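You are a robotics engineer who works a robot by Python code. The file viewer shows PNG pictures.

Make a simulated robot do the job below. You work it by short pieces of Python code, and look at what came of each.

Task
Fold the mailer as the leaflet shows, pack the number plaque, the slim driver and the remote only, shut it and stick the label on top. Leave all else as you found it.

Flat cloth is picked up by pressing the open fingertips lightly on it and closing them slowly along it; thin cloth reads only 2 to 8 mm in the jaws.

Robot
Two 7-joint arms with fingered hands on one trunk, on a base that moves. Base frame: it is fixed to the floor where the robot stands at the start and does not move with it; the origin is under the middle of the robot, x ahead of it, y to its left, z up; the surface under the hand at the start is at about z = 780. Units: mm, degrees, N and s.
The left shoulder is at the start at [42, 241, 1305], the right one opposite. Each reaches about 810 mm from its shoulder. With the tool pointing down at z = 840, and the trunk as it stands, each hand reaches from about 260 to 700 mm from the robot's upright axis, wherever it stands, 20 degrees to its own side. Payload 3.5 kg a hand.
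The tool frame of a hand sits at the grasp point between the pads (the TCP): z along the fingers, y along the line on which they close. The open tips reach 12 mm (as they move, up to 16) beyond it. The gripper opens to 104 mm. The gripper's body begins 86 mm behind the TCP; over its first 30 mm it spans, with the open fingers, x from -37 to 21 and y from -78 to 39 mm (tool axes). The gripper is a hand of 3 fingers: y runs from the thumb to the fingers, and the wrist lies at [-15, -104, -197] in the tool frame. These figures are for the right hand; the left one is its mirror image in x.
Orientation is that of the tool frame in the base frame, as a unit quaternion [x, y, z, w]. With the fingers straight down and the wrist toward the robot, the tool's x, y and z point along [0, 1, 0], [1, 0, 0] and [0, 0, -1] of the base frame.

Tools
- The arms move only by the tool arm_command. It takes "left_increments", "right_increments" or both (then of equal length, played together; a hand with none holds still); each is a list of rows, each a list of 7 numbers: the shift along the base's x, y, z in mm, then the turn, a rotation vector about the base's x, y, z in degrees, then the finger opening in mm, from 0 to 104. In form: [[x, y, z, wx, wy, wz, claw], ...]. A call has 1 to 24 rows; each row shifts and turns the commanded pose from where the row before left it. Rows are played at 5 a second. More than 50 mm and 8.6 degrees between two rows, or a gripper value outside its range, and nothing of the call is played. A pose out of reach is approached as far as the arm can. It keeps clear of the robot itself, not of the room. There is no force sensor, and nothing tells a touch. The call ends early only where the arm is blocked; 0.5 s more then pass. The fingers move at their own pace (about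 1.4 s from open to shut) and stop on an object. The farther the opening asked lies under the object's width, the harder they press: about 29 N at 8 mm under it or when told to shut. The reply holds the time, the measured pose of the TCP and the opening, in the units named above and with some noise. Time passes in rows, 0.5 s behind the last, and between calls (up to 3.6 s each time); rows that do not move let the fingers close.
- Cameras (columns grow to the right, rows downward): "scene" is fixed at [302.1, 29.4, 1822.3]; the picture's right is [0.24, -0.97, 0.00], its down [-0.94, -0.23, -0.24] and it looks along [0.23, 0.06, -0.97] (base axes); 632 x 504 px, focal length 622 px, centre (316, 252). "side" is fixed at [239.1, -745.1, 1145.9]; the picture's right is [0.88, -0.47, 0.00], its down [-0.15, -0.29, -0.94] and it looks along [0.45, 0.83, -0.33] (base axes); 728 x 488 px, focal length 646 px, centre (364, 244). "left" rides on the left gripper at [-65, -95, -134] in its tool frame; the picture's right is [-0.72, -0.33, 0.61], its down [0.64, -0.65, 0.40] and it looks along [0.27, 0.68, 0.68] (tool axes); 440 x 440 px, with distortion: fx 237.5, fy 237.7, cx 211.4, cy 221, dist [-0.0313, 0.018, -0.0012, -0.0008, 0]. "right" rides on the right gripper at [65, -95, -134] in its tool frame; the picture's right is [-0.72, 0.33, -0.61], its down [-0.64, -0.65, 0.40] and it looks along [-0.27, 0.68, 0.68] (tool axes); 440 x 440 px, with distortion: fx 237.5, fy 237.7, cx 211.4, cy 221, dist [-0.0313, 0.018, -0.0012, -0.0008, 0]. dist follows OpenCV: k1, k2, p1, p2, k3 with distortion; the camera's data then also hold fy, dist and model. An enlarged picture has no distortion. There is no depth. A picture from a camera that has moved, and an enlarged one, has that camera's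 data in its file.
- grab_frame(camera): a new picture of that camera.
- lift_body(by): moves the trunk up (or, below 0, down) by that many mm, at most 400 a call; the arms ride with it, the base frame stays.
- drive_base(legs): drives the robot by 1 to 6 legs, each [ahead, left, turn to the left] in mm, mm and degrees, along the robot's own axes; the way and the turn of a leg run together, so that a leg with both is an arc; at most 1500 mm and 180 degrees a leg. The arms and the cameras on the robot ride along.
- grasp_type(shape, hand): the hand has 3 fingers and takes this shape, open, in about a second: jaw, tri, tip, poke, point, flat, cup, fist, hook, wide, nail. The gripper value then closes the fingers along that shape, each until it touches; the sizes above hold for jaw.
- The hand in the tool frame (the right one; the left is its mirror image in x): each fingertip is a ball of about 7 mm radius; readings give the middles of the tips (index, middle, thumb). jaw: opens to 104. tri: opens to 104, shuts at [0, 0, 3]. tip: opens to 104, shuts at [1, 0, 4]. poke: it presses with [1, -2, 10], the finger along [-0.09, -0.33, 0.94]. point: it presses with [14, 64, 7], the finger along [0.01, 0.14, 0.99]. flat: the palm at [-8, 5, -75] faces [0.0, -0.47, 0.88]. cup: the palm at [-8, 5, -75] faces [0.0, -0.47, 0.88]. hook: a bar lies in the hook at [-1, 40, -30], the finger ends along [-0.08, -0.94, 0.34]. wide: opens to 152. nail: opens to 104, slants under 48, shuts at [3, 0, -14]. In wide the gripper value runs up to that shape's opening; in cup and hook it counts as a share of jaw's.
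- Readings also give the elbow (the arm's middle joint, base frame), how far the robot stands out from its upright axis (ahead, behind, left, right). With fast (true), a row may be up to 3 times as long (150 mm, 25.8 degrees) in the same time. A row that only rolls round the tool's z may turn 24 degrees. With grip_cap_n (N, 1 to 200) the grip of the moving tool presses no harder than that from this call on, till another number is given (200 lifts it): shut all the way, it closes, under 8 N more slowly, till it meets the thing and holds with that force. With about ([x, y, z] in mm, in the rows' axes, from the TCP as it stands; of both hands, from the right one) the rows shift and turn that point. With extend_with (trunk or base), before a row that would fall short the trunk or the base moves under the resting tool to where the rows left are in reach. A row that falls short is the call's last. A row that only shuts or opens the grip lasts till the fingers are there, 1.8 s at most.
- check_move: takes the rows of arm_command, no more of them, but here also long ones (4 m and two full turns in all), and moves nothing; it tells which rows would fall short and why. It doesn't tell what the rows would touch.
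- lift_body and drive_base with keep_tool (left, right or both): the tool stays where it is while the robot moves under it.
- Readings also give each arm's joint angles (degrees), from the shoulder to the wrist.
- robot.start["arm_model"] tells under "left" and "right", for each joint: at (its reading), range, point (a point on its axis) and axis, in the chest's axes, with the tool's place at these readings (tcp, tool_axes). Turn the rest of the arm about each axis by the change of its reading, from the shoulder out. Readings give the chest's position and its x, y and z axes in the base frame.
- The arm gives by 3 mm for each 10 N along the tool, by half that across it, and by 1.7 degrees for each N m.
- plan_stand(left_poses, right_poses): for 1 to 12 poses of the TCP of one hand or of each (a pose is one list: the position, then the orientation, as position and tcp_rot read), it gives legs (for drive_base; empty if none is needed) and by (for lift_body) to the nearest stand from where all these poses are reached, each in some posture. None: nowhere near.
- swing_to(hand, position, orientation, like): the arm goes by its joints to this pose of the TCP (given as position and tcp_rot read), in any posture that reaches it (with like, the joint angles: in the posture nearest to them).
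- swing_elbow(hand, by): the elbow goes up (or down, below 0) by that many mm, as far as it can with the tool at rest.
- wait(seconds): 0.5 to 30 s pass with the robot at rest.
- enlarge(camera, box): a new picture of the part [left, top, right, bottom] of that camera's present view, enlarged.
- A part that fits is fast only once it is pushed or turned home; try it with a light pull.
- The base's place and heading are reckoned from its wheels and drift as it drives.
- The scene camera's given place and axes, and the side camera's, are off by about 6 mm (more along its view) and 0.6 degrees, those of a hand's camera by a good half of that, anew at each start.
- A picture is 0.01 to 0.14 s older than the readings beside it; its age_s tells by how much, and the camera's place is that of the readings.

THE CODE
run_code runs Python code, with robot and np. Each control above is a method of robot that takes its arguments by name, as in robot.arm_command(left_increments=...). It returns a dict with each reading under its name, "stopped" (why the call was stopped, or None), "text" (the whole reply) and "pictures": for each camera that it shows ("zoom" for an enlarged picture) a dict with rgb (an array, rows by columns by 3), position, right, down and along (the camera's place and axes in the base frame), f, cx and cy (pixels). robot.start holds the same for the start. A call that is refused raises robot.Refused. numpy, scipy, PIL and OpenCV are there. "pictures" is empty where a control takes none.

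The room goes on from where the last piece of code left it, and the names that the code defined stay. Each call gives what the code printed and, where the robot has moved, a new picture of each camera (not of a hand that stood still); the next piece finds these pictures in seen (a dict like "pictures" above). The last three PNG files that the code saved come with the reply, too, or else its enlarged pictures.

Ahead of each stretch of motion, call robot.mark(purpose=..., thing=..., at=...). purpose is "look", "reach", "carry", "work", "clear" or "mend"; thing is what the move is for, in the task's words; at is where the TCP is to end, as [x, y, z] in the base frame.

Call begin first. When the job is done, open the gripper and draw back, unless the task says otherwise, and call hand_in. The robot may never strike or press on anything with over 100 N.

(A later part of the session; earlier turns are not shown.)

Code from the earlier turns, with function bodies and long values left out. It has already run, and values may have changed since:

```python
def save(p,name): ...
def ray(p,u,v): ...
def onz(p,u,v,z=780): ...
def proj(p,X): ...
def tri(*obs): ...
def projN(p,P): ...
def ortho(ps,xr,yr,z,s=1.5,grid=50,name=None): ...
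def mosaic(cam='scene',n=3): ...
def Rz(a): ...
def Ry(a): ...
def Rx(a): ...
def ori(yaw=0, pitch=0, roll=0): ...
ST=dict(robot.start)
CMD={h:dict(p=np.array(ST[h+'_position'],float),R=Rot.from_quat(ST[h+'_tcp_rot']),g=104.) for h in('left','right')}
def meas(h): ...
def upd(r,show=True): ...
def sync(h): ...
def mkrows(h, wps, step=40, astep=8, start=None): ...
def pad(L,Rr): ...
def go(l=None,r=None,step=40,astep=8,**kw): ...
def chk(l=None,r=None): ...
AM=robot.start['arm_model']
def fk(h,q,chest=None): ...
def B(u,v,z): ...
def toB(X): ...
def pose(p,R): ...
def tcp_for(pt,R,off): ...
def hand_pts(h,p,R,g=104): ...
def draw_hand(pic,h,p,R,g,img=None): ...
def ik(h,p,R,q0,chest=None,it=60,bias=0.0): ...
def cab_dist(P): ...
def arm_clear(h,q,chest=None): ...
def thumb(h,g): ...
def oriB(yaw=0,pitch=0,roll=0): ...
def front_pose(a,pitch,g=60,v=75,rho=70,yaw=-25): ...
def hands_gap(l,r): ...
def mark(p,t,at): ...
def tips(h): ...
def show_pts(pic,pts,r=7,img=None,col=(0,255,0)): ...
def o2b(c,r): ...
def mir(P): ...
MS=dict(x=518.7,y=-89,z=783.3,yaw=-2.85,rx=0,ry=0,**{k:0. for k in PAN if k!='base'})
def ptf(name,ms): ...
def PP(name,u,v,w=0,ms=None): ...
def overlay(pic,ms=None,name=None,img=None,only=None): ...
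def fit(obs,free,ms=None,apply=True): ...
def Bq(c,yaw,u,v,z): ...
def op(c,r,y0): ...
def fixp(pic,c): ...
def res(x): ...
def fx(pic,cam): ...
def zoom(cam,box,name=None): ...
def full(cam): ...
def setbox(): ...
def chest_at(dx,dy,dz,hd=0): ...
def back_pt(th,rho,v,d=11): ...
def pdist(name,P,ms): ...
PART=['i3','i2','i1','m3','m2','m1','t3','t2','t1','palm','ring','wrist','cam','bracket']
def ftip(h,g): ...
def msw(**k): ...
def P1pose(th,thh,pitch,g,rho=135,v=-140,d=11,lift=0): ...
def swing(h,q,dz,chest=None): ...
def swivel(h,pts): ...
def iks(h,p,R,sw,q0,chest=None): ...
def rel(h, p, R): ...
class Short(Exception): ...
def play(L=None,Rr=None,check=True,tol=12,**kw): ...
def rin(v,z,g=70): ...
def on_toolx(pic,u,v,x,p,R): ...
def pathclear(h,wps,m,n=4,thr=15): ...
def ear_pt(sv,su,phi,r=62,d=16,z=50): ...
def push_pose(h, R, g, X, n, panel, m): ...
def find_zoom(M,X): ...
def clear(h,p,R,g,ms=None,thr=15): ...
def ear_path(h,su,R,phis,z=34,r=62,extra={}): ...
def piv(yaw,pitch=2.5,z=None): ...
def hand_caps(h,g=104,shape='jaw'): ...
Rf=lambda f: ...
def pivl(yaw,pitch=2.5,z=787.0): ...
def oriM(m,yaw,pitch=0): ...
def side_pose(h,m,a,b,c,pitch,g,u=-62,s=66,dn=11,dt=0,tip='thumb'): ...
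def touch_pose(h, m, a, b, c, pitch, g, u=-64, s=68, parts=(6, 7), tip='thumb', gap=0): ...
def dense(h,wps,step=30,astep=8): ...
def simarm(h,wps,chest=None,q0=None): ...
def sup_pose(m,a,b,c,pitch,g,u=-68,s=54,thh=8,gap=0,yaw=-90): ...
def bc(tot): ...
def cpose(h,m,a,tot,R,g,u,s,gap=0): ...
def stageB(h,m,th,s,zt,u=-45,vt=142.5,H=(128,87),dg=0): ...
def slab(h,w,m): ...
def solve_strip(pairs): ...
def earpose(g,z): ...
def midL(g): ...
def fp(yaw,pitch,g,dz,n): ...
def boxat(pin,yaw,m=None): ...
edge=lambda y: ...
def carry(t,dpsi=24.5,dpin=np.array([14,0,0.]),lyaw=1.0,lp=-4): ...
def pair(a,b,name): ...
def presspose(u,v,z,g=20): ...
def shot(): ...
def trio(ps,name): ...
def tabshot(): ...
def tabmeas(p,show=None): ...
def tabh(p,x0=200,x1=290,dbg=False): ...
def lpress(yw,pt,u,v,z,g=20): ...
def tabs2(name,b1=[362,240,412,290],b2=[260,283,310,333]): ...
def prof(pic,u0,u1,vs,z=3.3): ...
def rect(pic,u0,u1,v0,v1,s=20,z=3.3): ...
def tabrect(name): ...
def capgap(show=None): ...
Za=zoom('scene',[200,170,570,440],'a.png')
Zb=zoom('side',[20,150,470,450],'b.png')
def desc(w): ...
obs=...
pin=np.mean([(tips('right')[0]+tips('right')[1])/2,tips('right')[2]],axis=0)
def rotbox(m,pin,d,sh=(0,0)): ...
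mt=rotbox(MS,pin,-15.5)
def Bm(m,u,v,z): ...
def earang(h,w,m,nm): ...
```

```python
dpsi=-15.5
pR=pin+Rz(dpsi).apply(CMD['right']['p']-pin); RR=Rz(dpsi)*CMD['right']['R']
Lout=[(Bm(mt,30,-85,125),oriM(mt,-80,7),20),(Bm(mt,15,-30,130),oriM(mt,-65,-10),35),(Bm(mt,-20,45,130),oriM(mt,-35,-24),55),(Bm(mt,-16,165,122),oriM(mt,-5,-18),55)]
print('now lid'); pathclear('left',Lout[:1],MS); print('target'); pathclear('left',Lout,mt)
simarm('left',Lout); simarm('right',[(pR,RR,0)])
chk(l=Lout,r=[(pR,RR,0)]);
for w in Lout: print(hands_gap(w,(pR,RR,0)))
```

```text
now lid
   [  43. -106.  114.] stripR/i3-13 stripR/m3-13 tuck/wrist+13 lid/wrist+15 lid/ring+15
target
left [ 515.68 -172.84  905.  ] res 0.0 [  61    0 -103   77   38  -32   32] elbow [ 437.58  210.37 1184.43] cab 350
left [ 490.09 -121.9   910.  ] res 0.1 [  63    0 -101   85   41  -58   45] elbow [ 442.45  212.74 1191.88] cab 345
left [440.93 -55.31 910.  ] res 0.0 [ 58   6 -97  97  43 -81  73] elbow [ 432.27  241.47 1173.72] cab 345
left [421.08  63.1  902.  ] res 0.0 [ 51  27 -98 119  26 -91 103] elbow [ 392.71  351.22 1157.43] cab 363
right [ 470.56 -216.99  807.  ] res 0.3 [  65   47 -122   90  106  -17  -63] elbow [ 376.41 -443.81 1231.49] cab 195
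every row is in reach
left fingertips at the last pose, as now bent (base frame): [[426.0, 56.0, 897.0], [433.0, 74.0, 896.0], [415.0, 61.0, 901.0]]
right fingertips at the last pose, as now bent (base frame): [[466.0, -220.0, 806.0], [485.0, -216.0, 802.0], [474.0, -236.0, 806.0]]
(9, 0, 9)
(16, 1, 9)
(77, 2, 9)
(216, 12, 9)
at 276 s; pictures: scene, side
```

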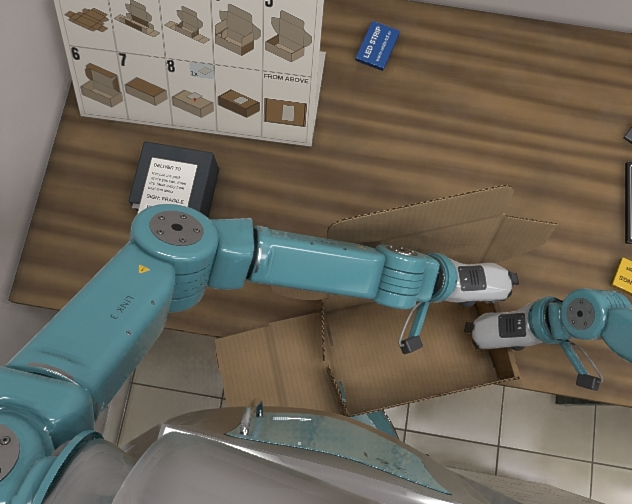

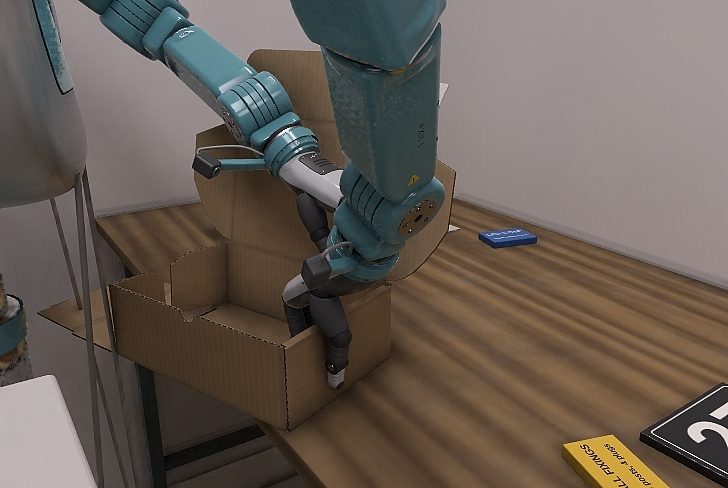

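```python
Lout[0]=(Bm(mt,38,-80,125),oriM(mt,-80,7),0,2); Lout[1]=(Bm(mt,20,-25,130),oriM(mt,-65,-10),10)
print([hands_gap(w,(pR,RR,0)) for w in Lout[:2]], hands_gap((*meas('left'),0),(*meas('right'),0)))
mark('mend','mailer: turn it back onto the table; left hand to the left ears',Lout[-1][0])
go(l=Lout,r=[(pR+[0,0,2],RR,0,8)],grip_cap_n=200)
Za=zoom('scene',[200,170,570,440],'a.png'); Zb=zoom('side',[20,150,470,450],'b.png')
```

```text
[(15, 0, 9), (27, 1, 9)] (17, 1, 9)
left t 279.3 [423.6  61.5 902.3] err [ 2.52 -1.6   0.3 ] rot [ 0.09 -1.05 -0.02] g 52.9 q [ 49  26 -96 120  24 -93 102]
right t 279.3 [ 471.  -218.1  807.3] err [ 0.44 -1.11 -1.7 ] rot [0.52 0.7  0.07] g 3.8 q [  64   48 -119   90  107  -20  -66]
at 279 s; pictures: scene, right, left, side, a.png, b.png
```

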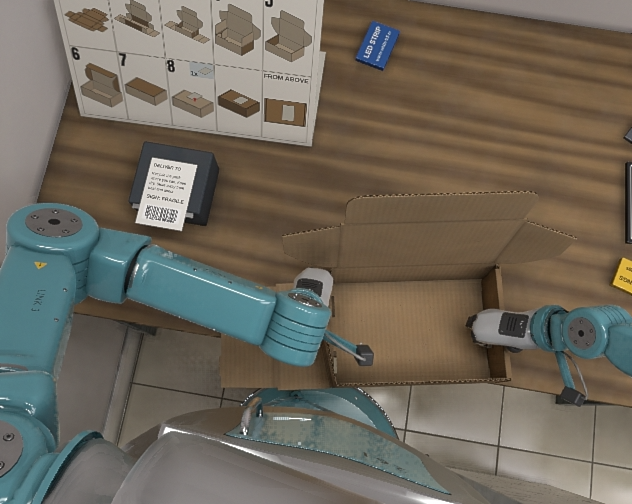

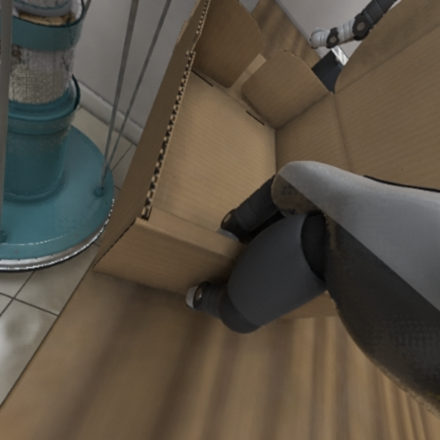

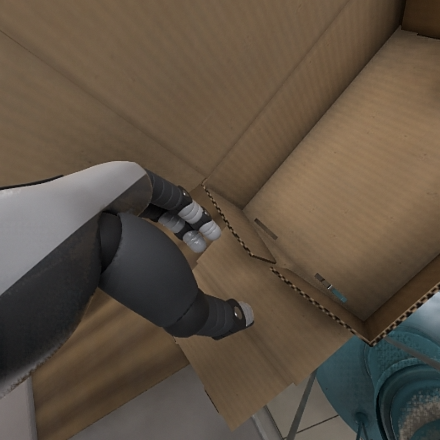

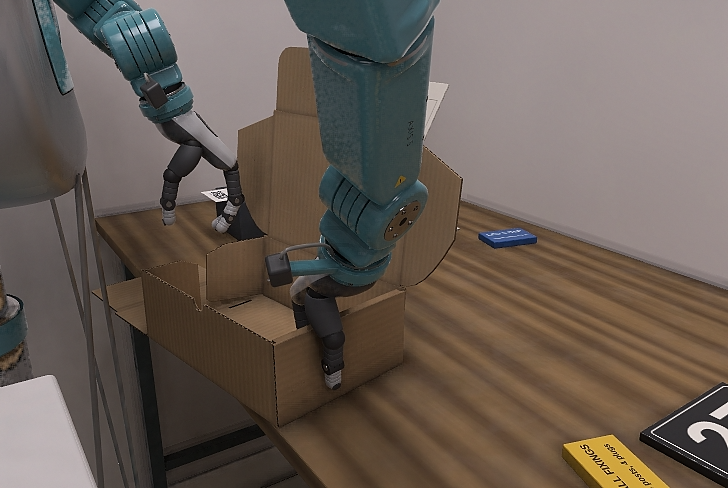

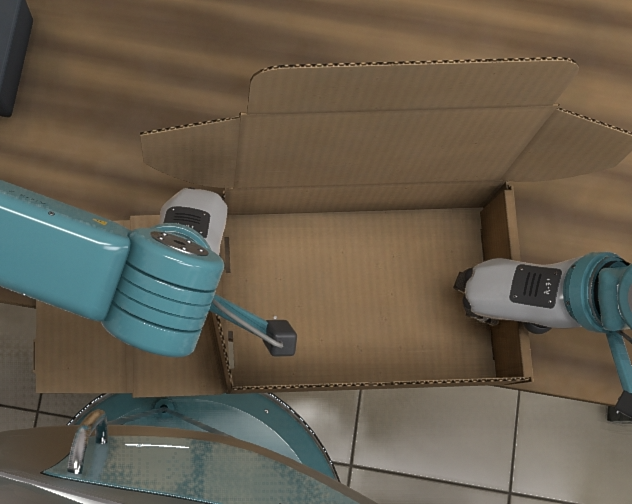

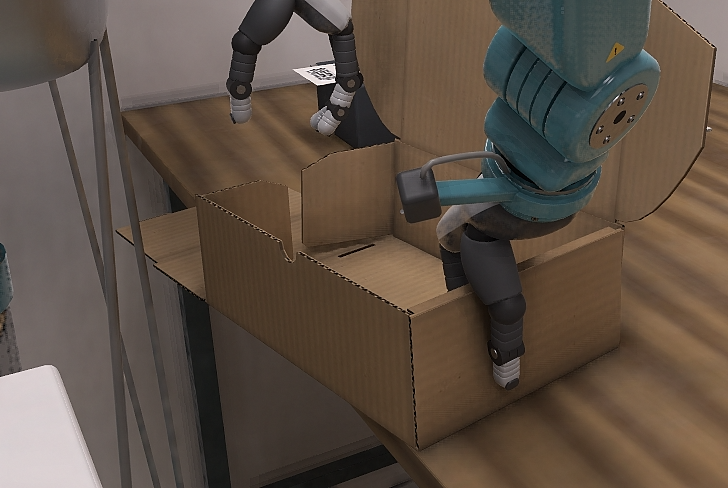

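```python
obs=[(Za,(532,379),('sideR',-87.4,-218)),(Za,(230,388),('front',-174.7,131)),(Za,(36,391),('innerL',-83,314.5)),(Za,(131,216),('sideL',87.4,221.5)),(Za,(556,104),('lid',344,-122.5)),(Za,(243,113),('lid',344,122.5)),(Za,(141,133),('flapL',309,200.7)),
(Zb,(418,449),('base',-88,-133,-1)),(Zb,(620,345),('base',88,-133,-1)),(Zb,(409,313),('sideR',-87.4,-218)),(Zb,(197,196),('front',-174.7,131)),(Zb,(116,231),('innerL',-83,314.5)),(Zb,(155,266),('sideL',-87.4,221.5)),(Zb,(393,236),('base',87,131))]
m=fit(obs,['x','y','yaw','lid','front','flapL']); setbox()
pin=np.mean([(tips('right')[0]+tips('right')[1])/2,tips('right')[2]],axis=0); print(pin,toB(pin))
for d in(0,-2,-4):
    mt=rotbox(MS,pin,d); print(d,round(mt['x']),round(mt['y']),[round(float(PP('base',u,v,0,mt)[0]-edge(PP('base',u,v,0,mt)[1]))) for u,v in((-83,315),(-83,290),(-88,133),(-88,-133))])
Fl=full('left'); overlay(Fl,MS,'a.png'); overlay(Zb,MS,'b.png');
```

```text
{'x': 458.9, 'y': -96.2, 'yaw': 16.0, 'lid': -12.4, 'front': 91.2, 'flapL': -1.5} res mm [1.9  2.11 2.03 1.51 1.28 1.67 0.51 0.34 0.31 0.99 2.44 2.52 2.43 1.97]
[ 474.79 -227.06  805.95] [ -20.77 -130.15   25.95]
0 459 -96 [-81, -76, -50, 4]
-2 463 -96 [-66, -62, -41, 3]
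-4 468 -95 [-51, -48, -32, 3]
at 279 s; pictures: a.png, b.png
```

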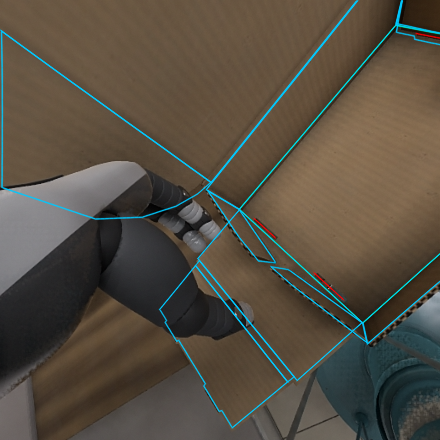

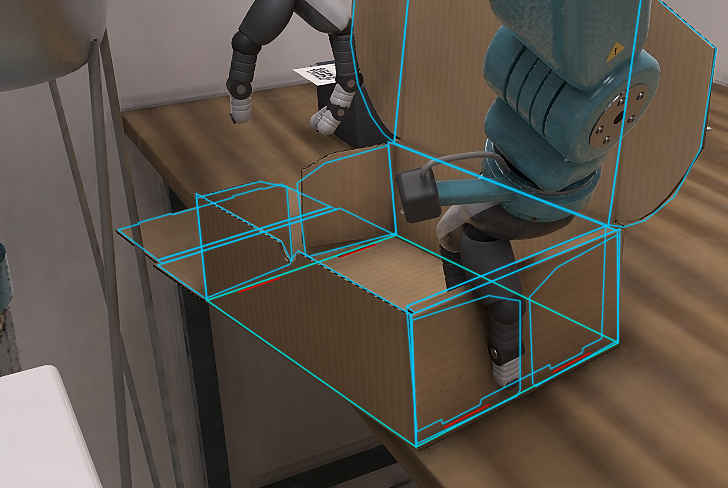

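```python
def ps(l=None,r=None):
    a={}
    if l: a['left_poses']=[[*map(float,p),*map(float,R.as_quat())] for p,R in l]
    if r: a['right_poses']=[[*map(float,p),*map(float,R.as_quat())] for p,R in r]
    x=robot.plan_stand(**a); return x['text']
for nm,p,yw in(('plaque',(772,-468,790),7),('remote',(915,-428,790),-25),('driver',(1015,-449,795),-32)):
    for pt in(0,20,35):
        print(nm,pt,ps(r=[(np.array(p),ori(yw,pt))]))
```

```text
plaque 0 legs: []
by: -400.0
plaque 20 legs: []
by: -300.0
plaque 35 legs: []
by: -300.0
remote 0 legs: []
by: -400.0
remote 20 legs: []
by: -400.0
remote 35 legs: []
by: -400.0
driver 0 legs: None
by: None
driver 20 legs: None
by: None
driver 35 legs: []
by: -400.0
at 279 s; pictures: scene, side
```

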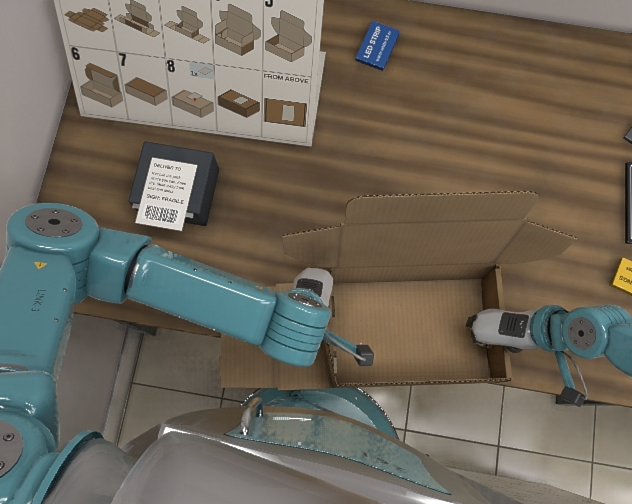

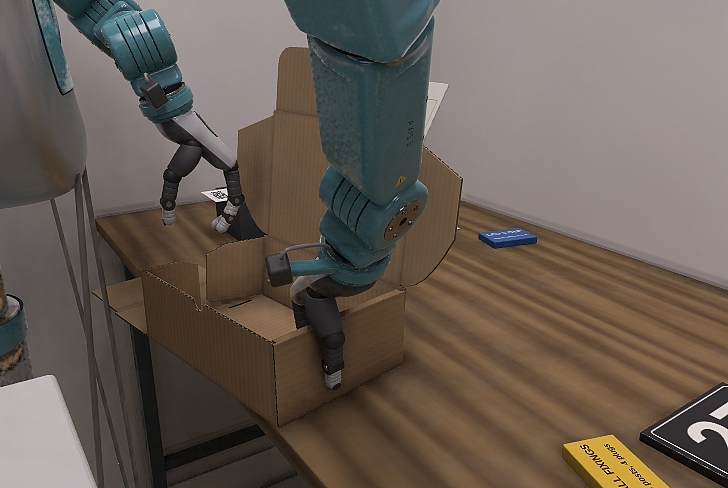

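```python
for k in['chest position','chest axes','trunk travel left (down, up)','stands out','robot x, y, heading','left_elbow']: print(k,robot.start.get(k),ST.get(k))
print(AM['right']['point'],AM['right']['tcp'])
print(robot.start['text'][:2500])
```

```text
chest position [21.6, 1.4, 1307.1] [163.8, -0.1, 1346.8]
chest axes [[0.9981, 0.0, -0.0612], [0.0, 1.0, 0.0], [0.0612, 0.0, 0.9981]] [[0.9991, 0.0004, -0.0422], [-0.0004, 1.0, -0.0001], [0.0422, 0.0001, 0.9991]]
trunk travel left (down, up) [-401.0, 353.0] [-441.0, 313.0]
stands out [543.0, 240.0, 331.0, 374.0] [385.0, 240.0, 408.0, 521.0]
robot x, y, heading [1.2, -3.0, -0.1] [152.6, -1.9, 0.0]
left_elbow [204.2, 265.2, 1052.2] [384.9, 346.4, 1150.3]
[[20.0, -173.5, 0.0], [20.0, -240.5, 0.0], [13.5, -263.9, -87.2], [26.7, -315.4, -293.5], [113.5, -296.1, -264.1], [260.0, -248.0, -154.3], [295.8, -248.0, -196.2]] [376.3, -232.9, -344.8]
t: 0.0
left_position: [468.3, 71.9, 1002.5]
left_tcp_rot: [0.707, 0.707, 0.0, 0.0]
left_gripper_width: 103.5
left_shape: jaw
left_fingertips: [[-6.2, 58.0, 3.0], [11.5, 58.4, 3.9], [-0.6, -58.8, 1.9]]
left_joint angles: [32.0, 7.9, -38.8, 112.4, 0.8, -100.8, 39.6]
left_elbow: [204.2, 265.2, 1052.2]
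right_position: [376.3, -233.2, 939.1]
right_tcp_rot: [0.707, 0.707, 0.0, 0.0]
right_gripper_width: 103.5
right_shape: jaw
right_fingertips: [[6.1, 57.2, 2.9], [-11.1, 59.0, 4.2], [0.3, -58.8, 1.9]]
right_joint angles: [-4.3, 15.0, -6.4, 132.8, 6.0, -86.5, 14.7]
right_elbow: [31.6, -317.5, 1012.0]
trunk travel left (down, up): [-401.0, 353.0]
robot x, y, heading: [1.2, -3.0, -0.1]
stands out: [543.0, 240.0, 331.0, 374.0]
chest position: [21.6, 1.4, 1307.1]
chest axes: [[0.9981, 0.0, -0.0612], [0.0, 1.0, 0.0], [0.0612, 0.0, 0.9981]]
at 279 s; pictures: none, as the robot has not moved
```

```python
m=dict(MS); m.update(earFL=81.5,earBL=79); MS.update(m)
Rh=oriM(m,40,-1)
r0=CMD['right']['p']; R_0=CMD['right']['R']
Rw=[(r0+[0,0,0],R_0,36,2),(Bm(m,-19,-122,75),oriM(m,80,-4),44),(Bm(m,-16,-112,112),oriM(m,72,-2),50),(Bm(m,-4,-62,108),oriM(m,46,-1),104),(Bm(m,0,-48,70),Rh,104),(Bm(m,0,-48,18),Rh,104),(Bm(m,0,-48,4),Rh,104,2)]
pathclear('right',Rw,m,thr=12); simarm('right',Rw)
Le=[(Bm(m,-14,170,100),oriM(m,0,-15),55),(Bm(m,-14,168,58),oriM(m,0,-15),55)]
Lp=[(Bm(m,-14,104,58),oriM(m,0,-15),55,4)]
pathclear('left',Le,m,thr=12); simarm('left',Le+Lp)
print(earang('left',Lp[0],m,'earFL'),earang('left',Lp[0],m,'earBL'),hands_gap(Lp[0],Rw[-1]))
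chk(l=Le+Lp,r=Rw);
```

```text
[ -22. -119.   29.] TABLETOP/i3 15 earFR/t1-_5 sideR/t1-_4 earFR/t2-_4 sideR/t2-_3 stripR/t1-_2 earFR/t3-_2 sideR/t3-_1
   [ -22. -119.   29.] TABLETOP/i3 15 earFR/t1-_5 sideR/t1-_4 earFR/t2-_4 sideR/t2-_3 stripR/t1-_2 earFR/t3-_2 sideR/t3-_1
   [ -22. -119.   29.] TABLETOP/i3 15 earFR/t1-_5 sideR/t1-_4 earFR/t2-_4 sideR/t2-_3 stripR/t1-_2 earFR/t3-_2 sideR/t3-_1
   [ -22. -119.   29.] TABLETOP/i3 15 earFR/t1-_5 sideR/t1-_4 earFR/t2-_4 sideR/t2-_3 stripR/t1-_2 earFR/t3-_2 sideR/t3-_1
   [ -21. -120.   41.] sideR/t1-_0 earFR/t2-0 sideR/t2-1 stripR/t1-2 earFR/t3-2 sideR/t3-3 earFR/t1-4
   [ -21. -121.   52.] earFR/t2-1 sideR/t2-2 earFR/t3-3 sideR/t3-4 stripR/t2-7 stripR/t1-8 sideR/t1-8
   [ -20. -121.   64.] earFR/t2-3 sideR/t2-3 earFR/t3-5 sideR/t3-5 stripR/t2-7 stripR/t3+9
   [ -19. -122.   75.] sideR/t2-6 earFR/t3-7 sideR/t3-7 stripR/t2-8 stripR/t3-10 earFR/t2-11
   [ -18. -120.   84.] sideR/t3-8 earFR/t3-8 stripR/t3-10 sideR/t2-11 stripR/t2-11
   [ -17. -117.   94.] sideR/t3-6 stripR/t3-9 earFR/t3-10
   [ -17. -114.  103.] sideR/t3-8 stripR/t3-9
   [-10. -87. 110.] stripR/t3-9 sideR/t3-12
   [ -7. -75. 109.] stripR/t3-6 innerR/t3+9
   [ -0. -48.  31.] TABLETOP/i3 19 
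   [ -0. -48.  18.] TABLETOP/i3 6 base/i3+3 base/m3+3 base/t3+6 table/i3 6
   [ -0. -48.  14.] TABLETOP/i3 2 base/i3+_1 base/m3+_1 base/t3+2 table/i3 2
   [ -0. -48.  11.] TABLETOP/i3 -1 base/i3+_4 base/m3+_4 base/t3+_1 table/i3 -1
   [ -0. -48.   8.] TABLETOP/i3 -5 base/i3+_8 base/m3+_8 base/t3+_5 table/i3 -5 base/i2+9 base/m2+9
   [ -0. -48.   4.] TABLETOP/i3 -8 table/i3 -8 base/t3+_8 base/i3+_7 base/m3+_7 base/i2+5 base/m2+5 base/t2+12
right [ 470.56 -216.99  809.  ] res 0.1 [  65   47 -121   91  104  -18  -62] elbow [ 375.52 -445.64 1231.85] cab 196
right [ 474.25 -218.74  855.  ] res 0.0 [  69   52 -117   96  109  -29  -74] elbow [ 368.11 -462.08 1252.17] cab 210
right [ 474.37 -208.3   892.  ] res 0.1 [  75   56 -120  105  104  -25  -60] elbow [ 360.44 -476.64 1275.95] cab 231
right [ 472.12 -156.93  888.  ] res 0.1 [  58   55 -104  114   39  -28   18] elbow [ 340.28 -472.89 1230.34] cab 199
right [ 472.1  -142.37  850.  ] res 0.0 [ 47  51 -97 109  27 -30  29] elbow [ 332.47 -455.23 1192.2 ] cab 168
right [ 472.1  -142.37  798.  ] res 0.0 [ 42  45 -97  97  23 -23  29] elbow [ 330.35 -435.27 1165.86] cab 141
right [ 472.1  -142.37  784.  ] res 0.0 [ 41  44 -97  94  22 -21  29] elbow [ 329.68 -428.94 1158.73] cab 134
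   [-14. 170.  90.] earBL/i3-9
   [-14. 169.  79.] earBL/i3-8 earBL/i2-9
   [-14. 168.  68.] earBL/i3-7 earBL/i2-9
   [-14. 168.  58.] earBL/i3-7 earBL/i2-8 earBL/i1-9
left [398.54  63.32 880.  ] res 0.0 [ 43  25 -98 119  17 -97 113] elbow [ 366.74  341.74 1126.88] cab 388
left [399.09  61.4  838.  ] res 0.0 [  41   24 -100  111   14  -91  113] elbow [ 357.59  335.13 1116.7 ] cab 373
left [416.73  -0.12 838.  ] res 0.0 [ 41  12 -98 100  17 -92 111] elbow [ 368.99  275.41 1108.87] cab 322
(np.float64(138.0), 't3') (np.float64(140.0), 'i1') (86, 1, 2)
every row is in reach
left fingertips at the last pose, as now bent (base frame): [[451.0, 1.0, 826.0], [446.0, 18.0, 826.0], [384.0, -12.0, 844.0]]
right fingertips at the last pose, as now bent (base frame): [[467.0, -143.0, 782.0], [485.0, -146.0, 779.0], [467.0, -161.0, 781.0]]
at 279 s; pictures: scene, side
```

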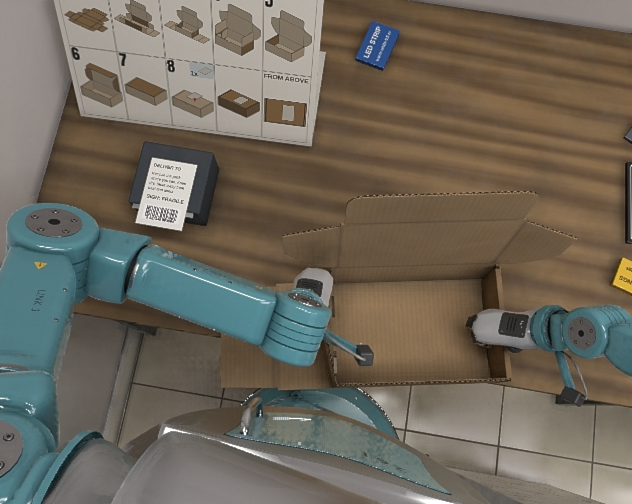

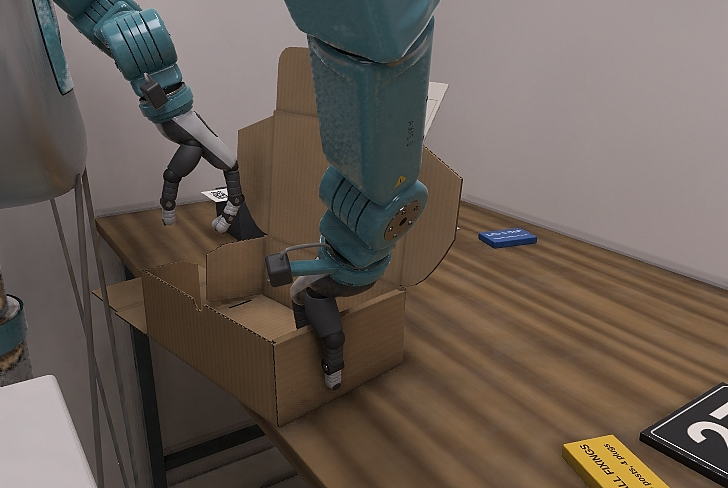

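```python
nv=Rz(m['yaw']).apply([0,1,0])
Rw=[(r0-5*nv,R_0,42,3),(Bm(m,-19,-127,75),oriM(m,76,-4),46),(Bm(m,-16,-120,115),oriM(m,70,-2),50),(Bm(m,-4,-62,114),oriM(m,46,-1),104),(Bm(m,0,-48,70),Rh,104),(Bm(m,0,-48,20),Rh,104),(Bm(m,0,-48,4.5),Rh,104,2)]
mark('reach','mailer: hold the base down for the left side',Rw[-1][0])
go(r=Rw,l=[(None,None,55,6)]+[Le[0]+(3,),Le[1]+(3,)],tol=15)
Za=zoom('scene',[200,170,570,440],'a.png'); Zb=zoom('side',[20,150,470,450],'b.png')
```

```text
left t 283.9 [400.4  60.5 838.7] err [ 1.31 -0.9   0.7 ] rot [ 0.22 -0.7  -0.12] g 52.9 q [  42   23 -101  110   14  -91  114]
right t 283.9 [ 476.7 -142.4  792.9] err [ 4.6  -0.03  8.4 ] rot [ 2.26 -1.36  0.02] g 94.8 q [ 40  45 -95  95  23 -19  27]
at 284 s; pictures: scene, right, left, side, a.png, b.png
```

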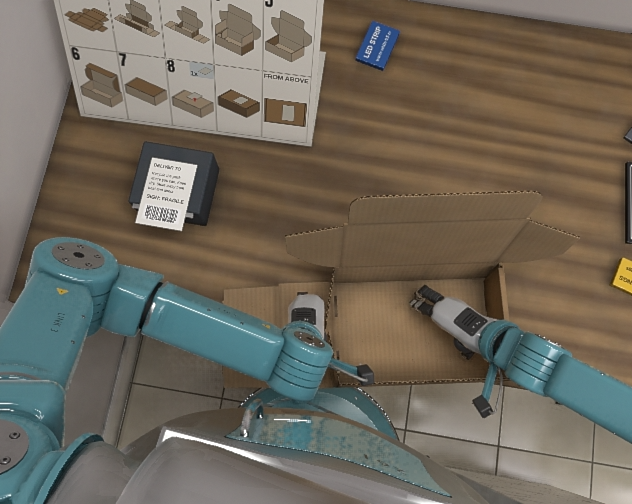

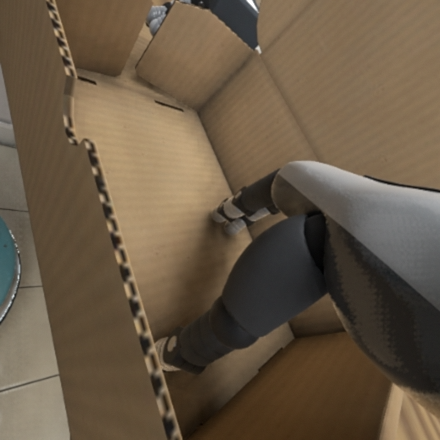

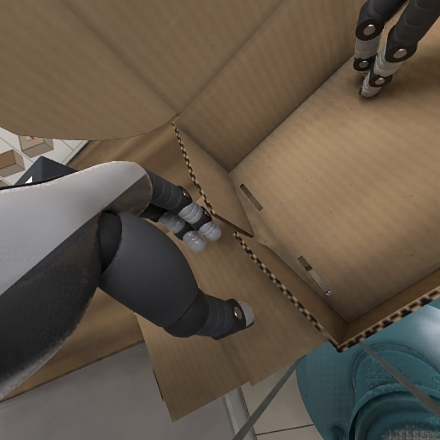

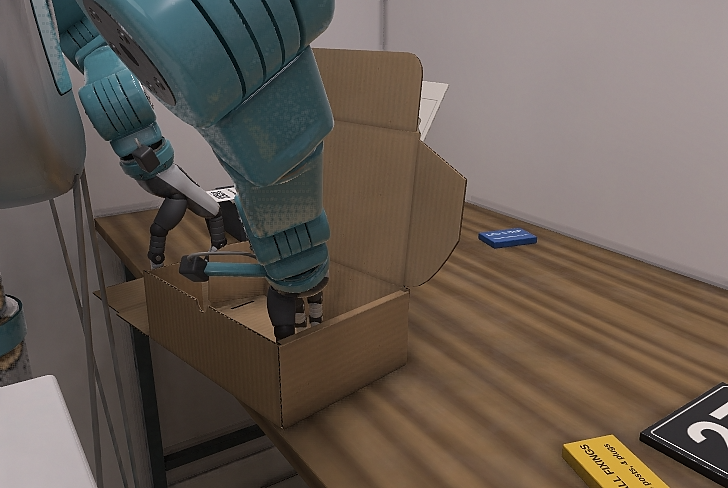

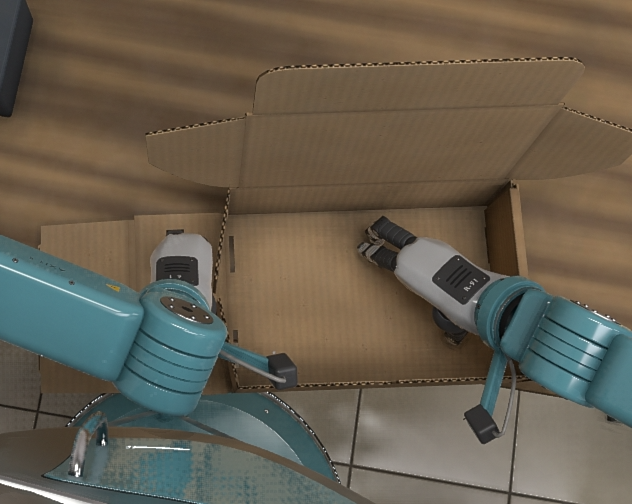

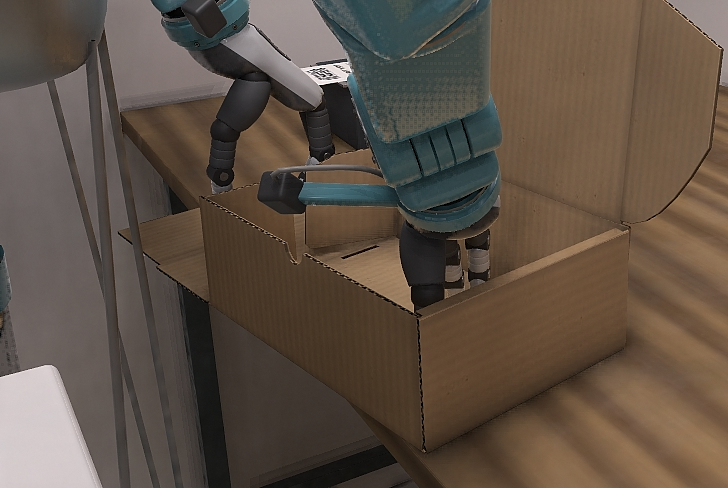

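```python
obs=[(Za,(234,388),('front',-174.7,131)),(Za,(40,392),('innerL',-83,314.5)),(Za,(41,225),('innerL',83,314.5)),(Za,(135,215),('sideL',87.4,221.5)),(Za,(562,104),('lid',344,-122.5)),(Za,(248,114),('lid',344,122.5)),(Za,(146,135),('flapL',309,200.7)),
(Zb,(425,451),('base',-88,-133,-1)),(Zb,(626,346),('base',88,-133,-1)),(Zb,(417,315),('sideR',-87.4,-218)),(Zb,(200,197),('front',-174.7,131)),(Zb,(117,232),('innerL',-83,314.5)),(Zb,(157,267),('sideL',-87.4,221.5))]
m=fit(obs,['x','y','yaw','lid','front','flapL']); setbox()
print([toB(t) for t in tips('right')]); nv=Rz(m['yaw']).apply([0,1,0])
RH=(*meas('right'),95)
Lp=[(Bm(m,-14,104,58),oriM(m,0,-15),55,4),(Bm(m,-14,150,66),oriM(m,0,-15),55,2)]
print(hands_gap(Lp[0],RH))
mm0=dict(m); mm0.update(earFL=92,earBL=92)
U=-50
for a,pt in((0,44),(10,44),(20,42),(30,40),(45,36),(60,30),(75,22),(88,14)):
    w,mm,dn=touch_pose('left',mm0,a,0,0,pt,70,u=U,s=66); print(a,pt,dn,np.round(toB(w[0])),clear('left',*w,mm,12)[:130],hands_gap(w,RH))
```

```text
{'x': 460.9, 'y': -99.7, 'yaw': 16.3, 'lid': -11.8, 'front': 91.0, 'flapL': -1.2} res mm [2.98 2.   2.84 0.36 0.11 2.12 0.12 0.43 0.73 0.82 2.13 1.92 1.85]
[array([43.82, -4.23, 12.26]), array([ 53.77, -16.9 ,  10.4 ]), array([-41.15, -83.46,  10.03])]
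(85, 1, 2)
0 44 43.0 [-50. 266.  -9.] TABLETOP/m3 20 table/t3 -47 innerL/t2-0 innerL/t1+0 innerL/i3+7 innerL/m3+7 stripL/i3+8 stripL/m3+8 (235, 3, 1)
10 44 34.0 [-50. 269.  29.] table/t3 -9 innerL/t2-0 innerL/t3-7 innerL/t1+7 (238, 3, 2)
20 42 29.5 [-50. 265.  61.] innerL/t2-0 innerL/t3-5 innerL/t1+11 (235, 3, 2)
30 40 24.5 [-50. 254.  93.] innerL/t2-0 innerL/t3-3 (229, 3, 2)
45 36 20.0 [-50. 228. 131.] innerL/t2-0 innerL/t3-2 (213, 3, 9)
60 30 16.5 [-50. 192. 160.] innerL/t2-0 innerL/t3-2 (181, 3, 9)
75 22 13.5 [-50. 148. 176.] innerL/t2-0 innerL/t3-2 (144, 3, 9)
88 14 12.0 [-50. 109. 179.] innerL/t2-0 innerL/t3-1 (109, 3, 9)
at 284 s; pictures: none, as the robot has not moved
```

```python
for pt,g,s in((44,80,72),(50,70,70),(55,64,68),(60,60,68)):
    w,mm,dn=touch_pose('left',mm0,0,0,0,pt,g,u=U,s=s); print(pt,g,s,dn,np.round(toB(w[0])),clear('left',*w,mm,14)[:150])
    w0=(w[0]+32*nv+[0,0,-3],w[1],g)
    ap=[(Bm(m,-30,230,110),oriM(m,-40,5),g),(w0[0]+[0,0,70],oriM(m,-85,pt-6),g),w0,w]
    q=simarm('left',Lp+ap)
    chk(l=Lp+ap)
```

```text
44 80 72 41.0 [-50. 268.  -3.] table/t3 -45 innerL/t2-0 innerL/t1+4 innerL/t3-11
left [418.26  -3.82 838.  ] res 0.0 [ 42  11 -98  99  17 -91 112] elbow [ 371.07  270.88 1111.73] cab 319
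left [405.36  40.33 846.  ] res 0.0 [ 42  20 -99 108  16 -92 113] elbow [ 366.02  315.17 1117.73] cab 338
left [367.56 112.63 890.  ] res 0.0 [  51   41 -126  132  -22  -78   99] elbow [ 353.55  421.48 1174.51] cab 372
left [328.61 174.62 843.75] res 0.2 [  51   50 -145   93 -117  -59  155] elbow [ 320.76  462.34 1193.92] cab 501
left [328.61 174.62 773.75] res 0.2 [  37   35 -143   59 -121  -76  169] elbow [ 309.35  398.15 1121.41] cab 651
left [337.59 143.91 776.75] res 0.0 [  39   33 -142   63 -119  -72  167] elbow [ 319.32  390.47 1122.01] cab 635
every row is in reach
left fingertips at the last pose, as now bent (base frame): [[340.0, 114.0, 799.0], [356.0, 119.0, 799.0], [332.0, 164.0, 751.0]]
50 70 70 34.5 [-50. 273.   3.] table/t3 -39 innerL/t2-0 innerL/t3-6 innerL/t1+9
left [418.26  -3.82 838.  ] res 0.0 [ 42  11 -98  99  17 -91 112] elbow [ 371.07  270.88 1111.73] cab 319
left [405.36  40.33 846.  ] res 0.0 [ 42  20 -99 108  16 -92 113] elbow [ 366.02  315.17 1117.73] cab 338
left [367.56 112.63 890.  ] res 0.0 [  51   41 -126  132  -22  -78   99] elbow [ 353.55  421.48 1174.51] cab 372
left [327.21 179.41 849.58] res 0.3 [  48   49 -145   88 -120  -68  158] elbow [ 317.2   457.05 1183.49] cab 499
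left [327.21 179.41 779.58] res 7.3 [  33   31 -145   49 -119  -87  170] elbow [ 297.86  382.92 1105.62] cab 648
left [336.19 148.7  782.58] res 3.1 [  36   30 -145   54 -118  -83  170] elbow [ 311.13  375.56 1108.12] cab 645
every row is in reach
left fingertips at the last pose, as now bent (base frame): [[338.0, 121.0, 808.0], [354.0, 126.0, 808.0], [331.0, 166.0, 754.0]]
55 64 68 31.5 [-50. 276.   5.] table/t3 -36 innerL/t2-0 innerL/t3-5 innerL/t1+11
left [418.26  -3.82 838.  ] res 0.0 [ 42  11 -98  99  17 -91 112] elbow [ 371.07  270.88 1111.73] cab 319
left [405.36  40.33 846.  ] res 0.0 [ 42  20 -99 108  16 -92 113] elbow [ 366.02  315.17 1117.73] cab 338
left [367.56 112.63 890.  ] res 0.0 [  51   41 -126  132  -22  -78   99] elbow [ 353.55  421.48 1174.51] cab 372
left [326.43 182.06 852.18] res 0.3 [  45   47 -145   82 -122  -76  160] elbow [ 314.34  449.23 1171.4 ] cab 501
left [326.43 182.06 782.18] res 24.7 [  28   27 -145   38 -116  -96  170] elbow [ 280.87  363.67 1088.08] cab 640
left [335.41 151.35 785.18] res 18.9 [  31   26 -145   44 -116  -92  170] elbow [ 296.75  359.29 1092.62] cab 639
every row is in reach
left fingertips at the last pose, as now bent (base frame): [[337.0, 126.0, 813.0], [353.0, 131.0, 813.0], [331.0, 166.0, 755.0]]
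60 60 68 27.5 [-50. 280.   9.] table/wrist -39 innerL/t2-0 innerL/t3-3
left [418.26  -3.82 838.  ] res 0.0 [ 42  11 -98  99  17 -91 112] elbow [ 371.07  270.88 1111.73] cab 319
left [405.36  40.33 846.  ] res 0.0 [ 42  20 -99 108  16 -92 113] elbow [ 366.02  315.17 1117.73] cab 338
left [367.56 112.63 890.  ] res 0.0 [  51   41 -126  132  -22  -78   99] elbow [ 353.55  421.48 1174.51] cab 372
left [325.32 185.89 856.09] res 0.3 [  42   45 -144   77 -123  -83  162] elbow [ 309.38  441.82 1159.46] cab 499
left [325.32 185.89 786.09] res 50.4 [  20   22 -145   20 -112 -106  170] elbow [ 248.83  338.66 1067.92] cab 623
left [334.29 155.17 789.09] res 41.1 [  26   22 -145   32 -114 -100  170] elbow [ 275.12  340.28 1076.13] cab 625
every row is in reach
left fingertips at the last pose, as now bent (base frame): [[335.0, 132.0, 819.0], [351.0, 137.0, 818.0], [331.0, 168.0, 758.0]]
at 284 s; pictures: scene, side
```

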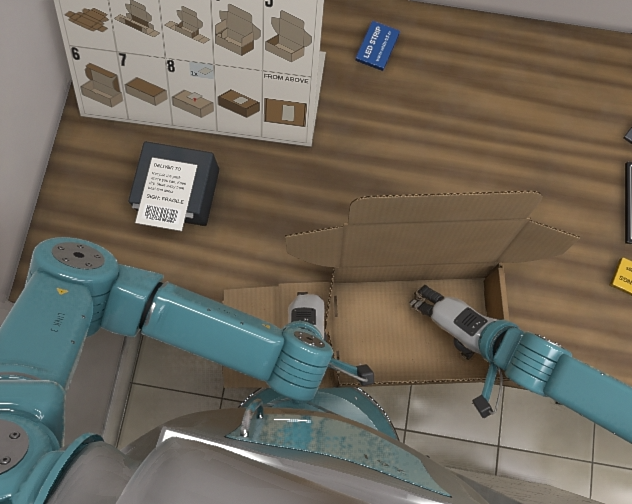

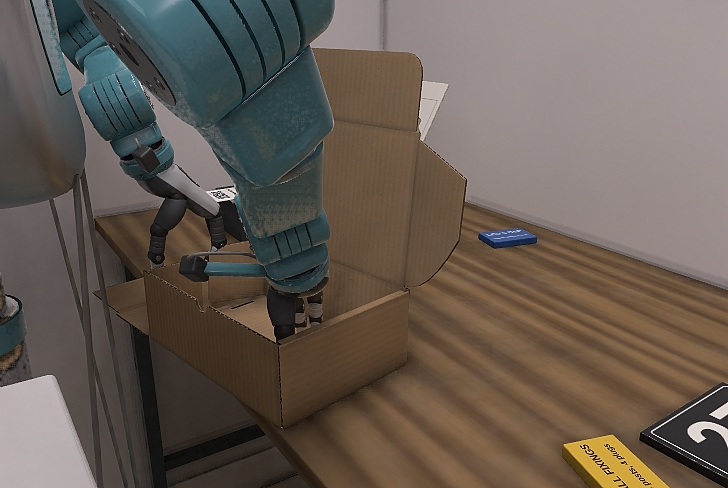

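```python
w,mm,dn=touch_pose('left',mm0,0,0,0,46,76,u=U,s=71); print(dn,clear('left',*w,mm,14))
w0=(w[0]+34*nv+[0,0,-3],w[1],76)
ap=[(Bm(m,-28,225,100),oriM(m,-35,2),76),(w0[0]+[0,0,62]-8*nv,oriM(m,-85,40),76)]
path=Lp+ap
pathclear('left',[Lp[1]]+ap+[w0,w],mm0,thr=10)
L=mkrows('left',path); print(len(L)); print(robot.check_move(left_increments=L[:24])['text'][:200])
```

```text
38.0 table/t3 -42 innerL/t2-0 innerL/t1+6 innerL/t3-8
   [-14. 155.  64.] earBL/i2-8 earBL/i1-9 earBL/i3-10
   [-14. 150.  66.] earBL/i2-3 earBL/i3-4 earBL/i1-5 earFL/t3-9
   [-50. 298.  43.] table/t3 4 innerL/t3+9
   [-50. 300.  27.] table/t3 -13 innerL/t3-9
   [-50. 302.  12.] table/t3 -29
   [-50. 304.  -4.] table/t3 -45
   [-50. 296.  -3.] table/t3 -45
   [-50. 287.  -2.] table/t3 -44
   [-50. 279.  -1.] table/t3 -43 innerL/t2-6
   [-50. 270.  -1.] table/t3 -42 innerL/t2-0 innerL/t1+6 innerL/t3-8
19
every row is in reach
left fingertips at the last pose, as now bent (base frame): [[336.0, 140.0, 859.0], [351.0, 146.0, 859.0], [322.0, 192.0, 814.0]]
at 284 s; pictures: scene, side
```

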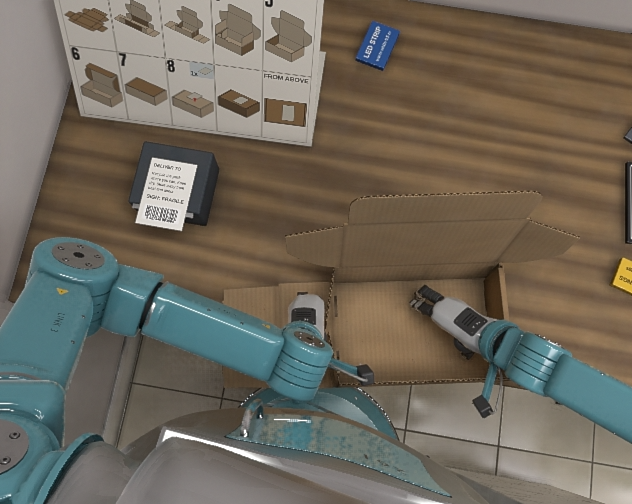

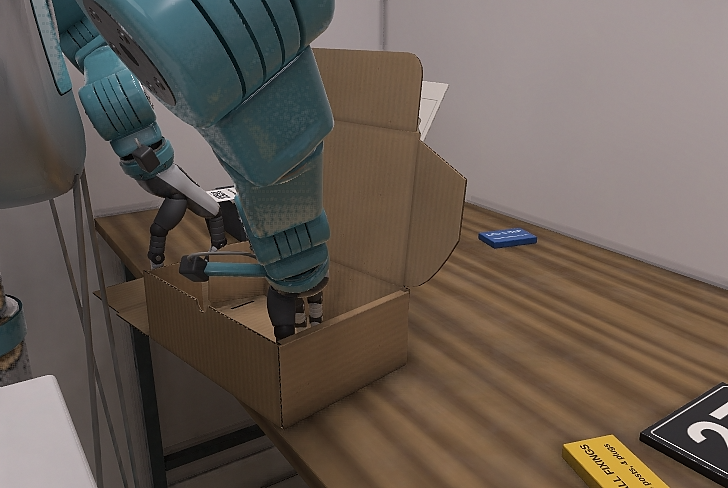

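```python
mark('work','mailer: fold the left ears in again',Lp[0][0])
go(l=Lp[:1],tol=15)
Fr=full('right'); Za=zoom('scene',[280,250,420,400],'a.png'); 
mm=dict(m); mm.update(earFL=138,earBL=140); overlay(Fr,mm,'b.png',only=['earFL','earBL','base','front']); overlay(Za,mm,'a.png',only=['earFL','earBL','base','front']); overlay(full('left'),mm,'c.png',only=['earFL','earBL','base','front']);
```

```text
left t 285.7 [419.8  -4.4 838.2] err [ 1.54 -0.58  0.2 ] rot [ 0.3  -0.84  0.01] g 54.5 q [ 42  11 -98  99  16 -92 112]
right t 285.7 [ 478.  -141.   791.4] err [5.9  1.37 6.9 ] rot [ 1.56 -0.9   0.17] g 100.0 q [ 41  45 -95  94  24 -20  27]
at 286 s; pictures: scene, right, left, side, b.png, a.png, c.png
```

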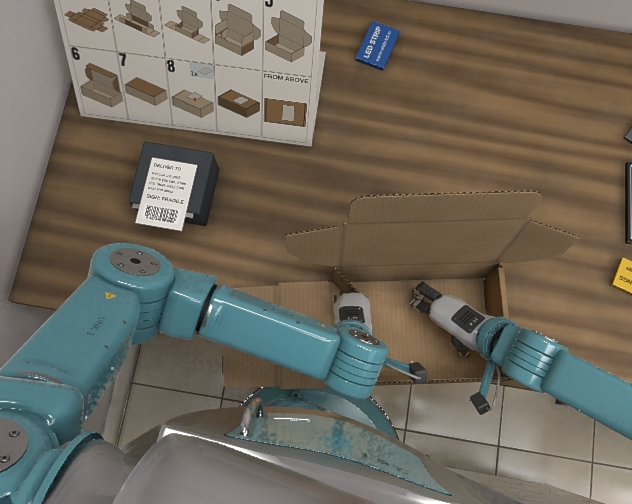

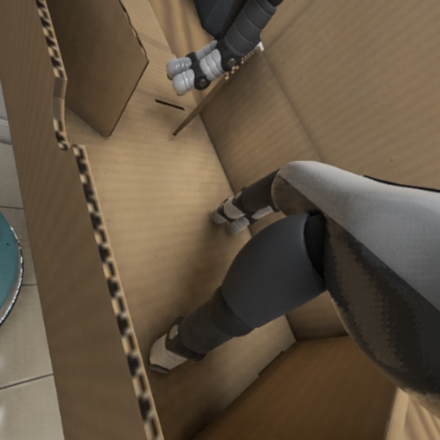

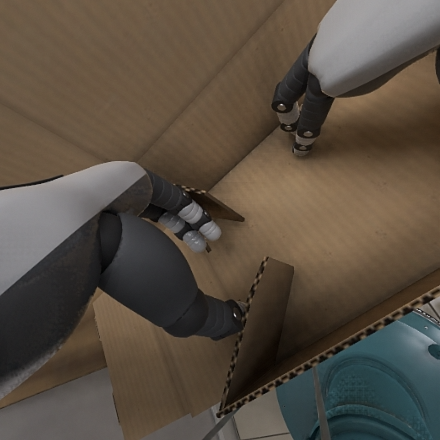

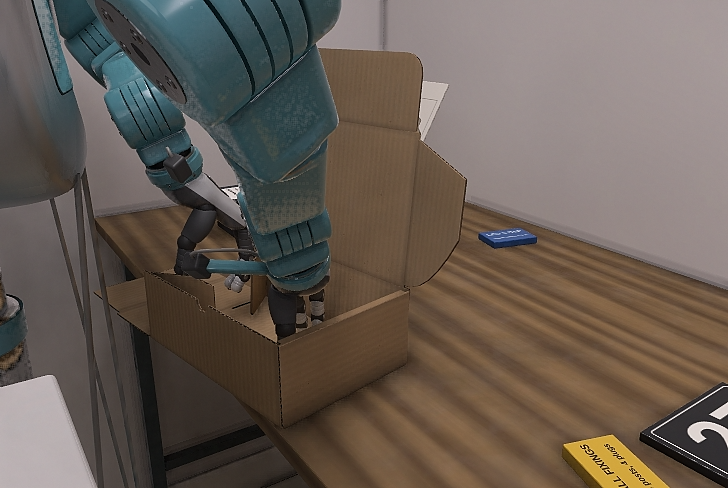

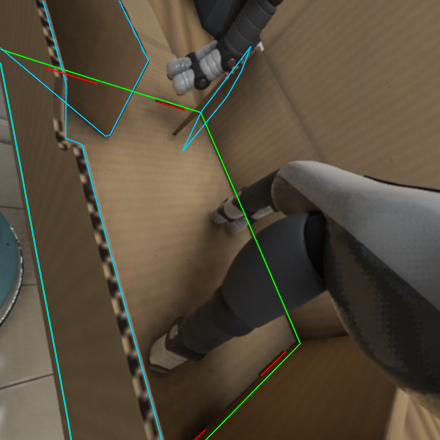

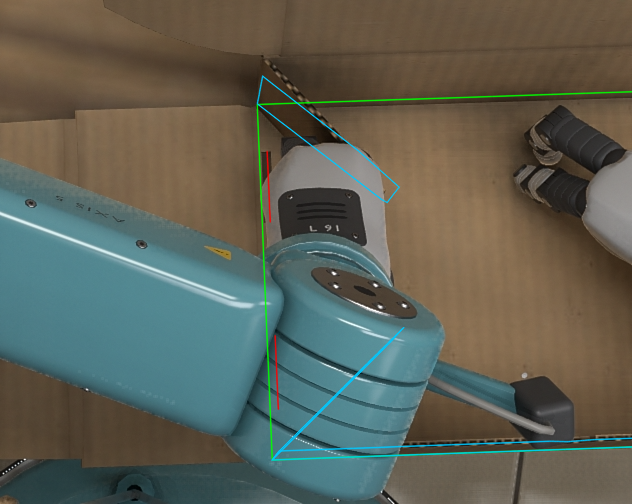

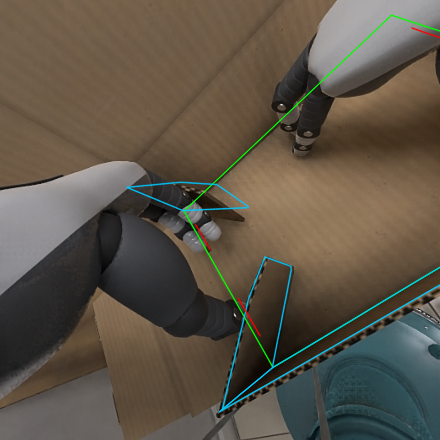

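```python
Fl=full('left'); Zs=zoom('scene',[280,250,420,400])
mm=fit([(Fr,(175,134),('earBL',91,211)),(Fl,(243,220),('earBL',91,211)),(Zs,(262,55),('back',174.5,131)),(Fr,(262,46),('back',174.5,131))],['earBL','back'],ms=mm,apply=False)
for du,dv in((0,0),(3,0),(6,-2),(4,-4)):
    w_=(Bm(m,-14+du,104+dv,58),oriM(m,0,-15),55); print(du,dv,earang('left',w_,mm,'earFL'),earang('left',w_,mm,'earBL'))
for g_,du in((63,3),(67,5),(70,6)):
    w_=(Bm(m,-14+du,104,58),oriM(m,0,-15),g_); print(g_,du,earang('left',w_,mm,'earFL'),earang('left',w_,mm,'earBL'))
```

```text
{'earBL': 129.5, 'back': 85.3} res mm [0.5  1.42 0.72 4.32]
0 0 (np.float64(138.0), 't3') (np.float64(134.0), 'i1')
3 0 (np.float64(135.0), 't3') (np.float64(136.0), 'i1')
6 -2 (np.float64(135.0), 't3') (np.float64(139.0), 'i1')
4 -4 (np.float64(138.0), 't3') (np.float64(139.0), 'i1')
63 3 (np.float64(139.0), 't3') (np.float64(137.0), 'i1')
67 5 (np.float64(139.0), 't3') (np.float64(140.0), 'i1')
70 6 (np.float64(139.0), 't3') (np.float64(141.0), 'i1')
at 286 s; pictures: 818_zoom.png
```

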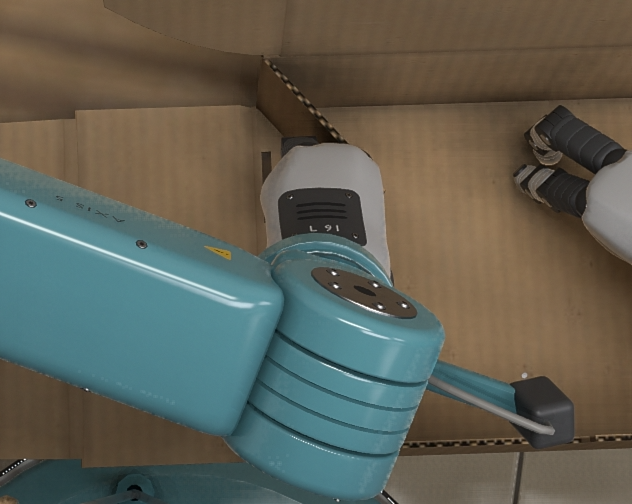

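```python
MS.update(back=85.5,lid=-5.5); m=dict(MS)
w_=(Bm(m,-6.5,101,58),oriM(m,0,-15),68,2)
path=[w_,(Bm(m,-12,152,66),oriM(m,0,-15),55,3)]+ap
mark('work','mailer: fold the left ears in, then go to the left flap',ap[-1][0])
go(l=path,tol=15)
Fr=full('right'); Za=zoom('scene',[200,250,420,420],'a.png'); Zb=zoom('side',[20,150,320,350],'b.png')
```

```text
left t 289.8 [331.2 170.4 838.3] err [ 1.36 -0.01 -0.11] rot [-1.03 -0.24 -0.19] g 76.0 q [  42   52 -132   89 -126  -58  161]
right t 289.8 [ 477.9 -140.9  791.3] err [5.8  1.47 6.8 ] rot [ 1.67 -0.94  0.02] g 101.7 q [ 41  44 -95  94  24 -19  27]
at 290 s; pictures: scene, left, side, a.png, b.png
```

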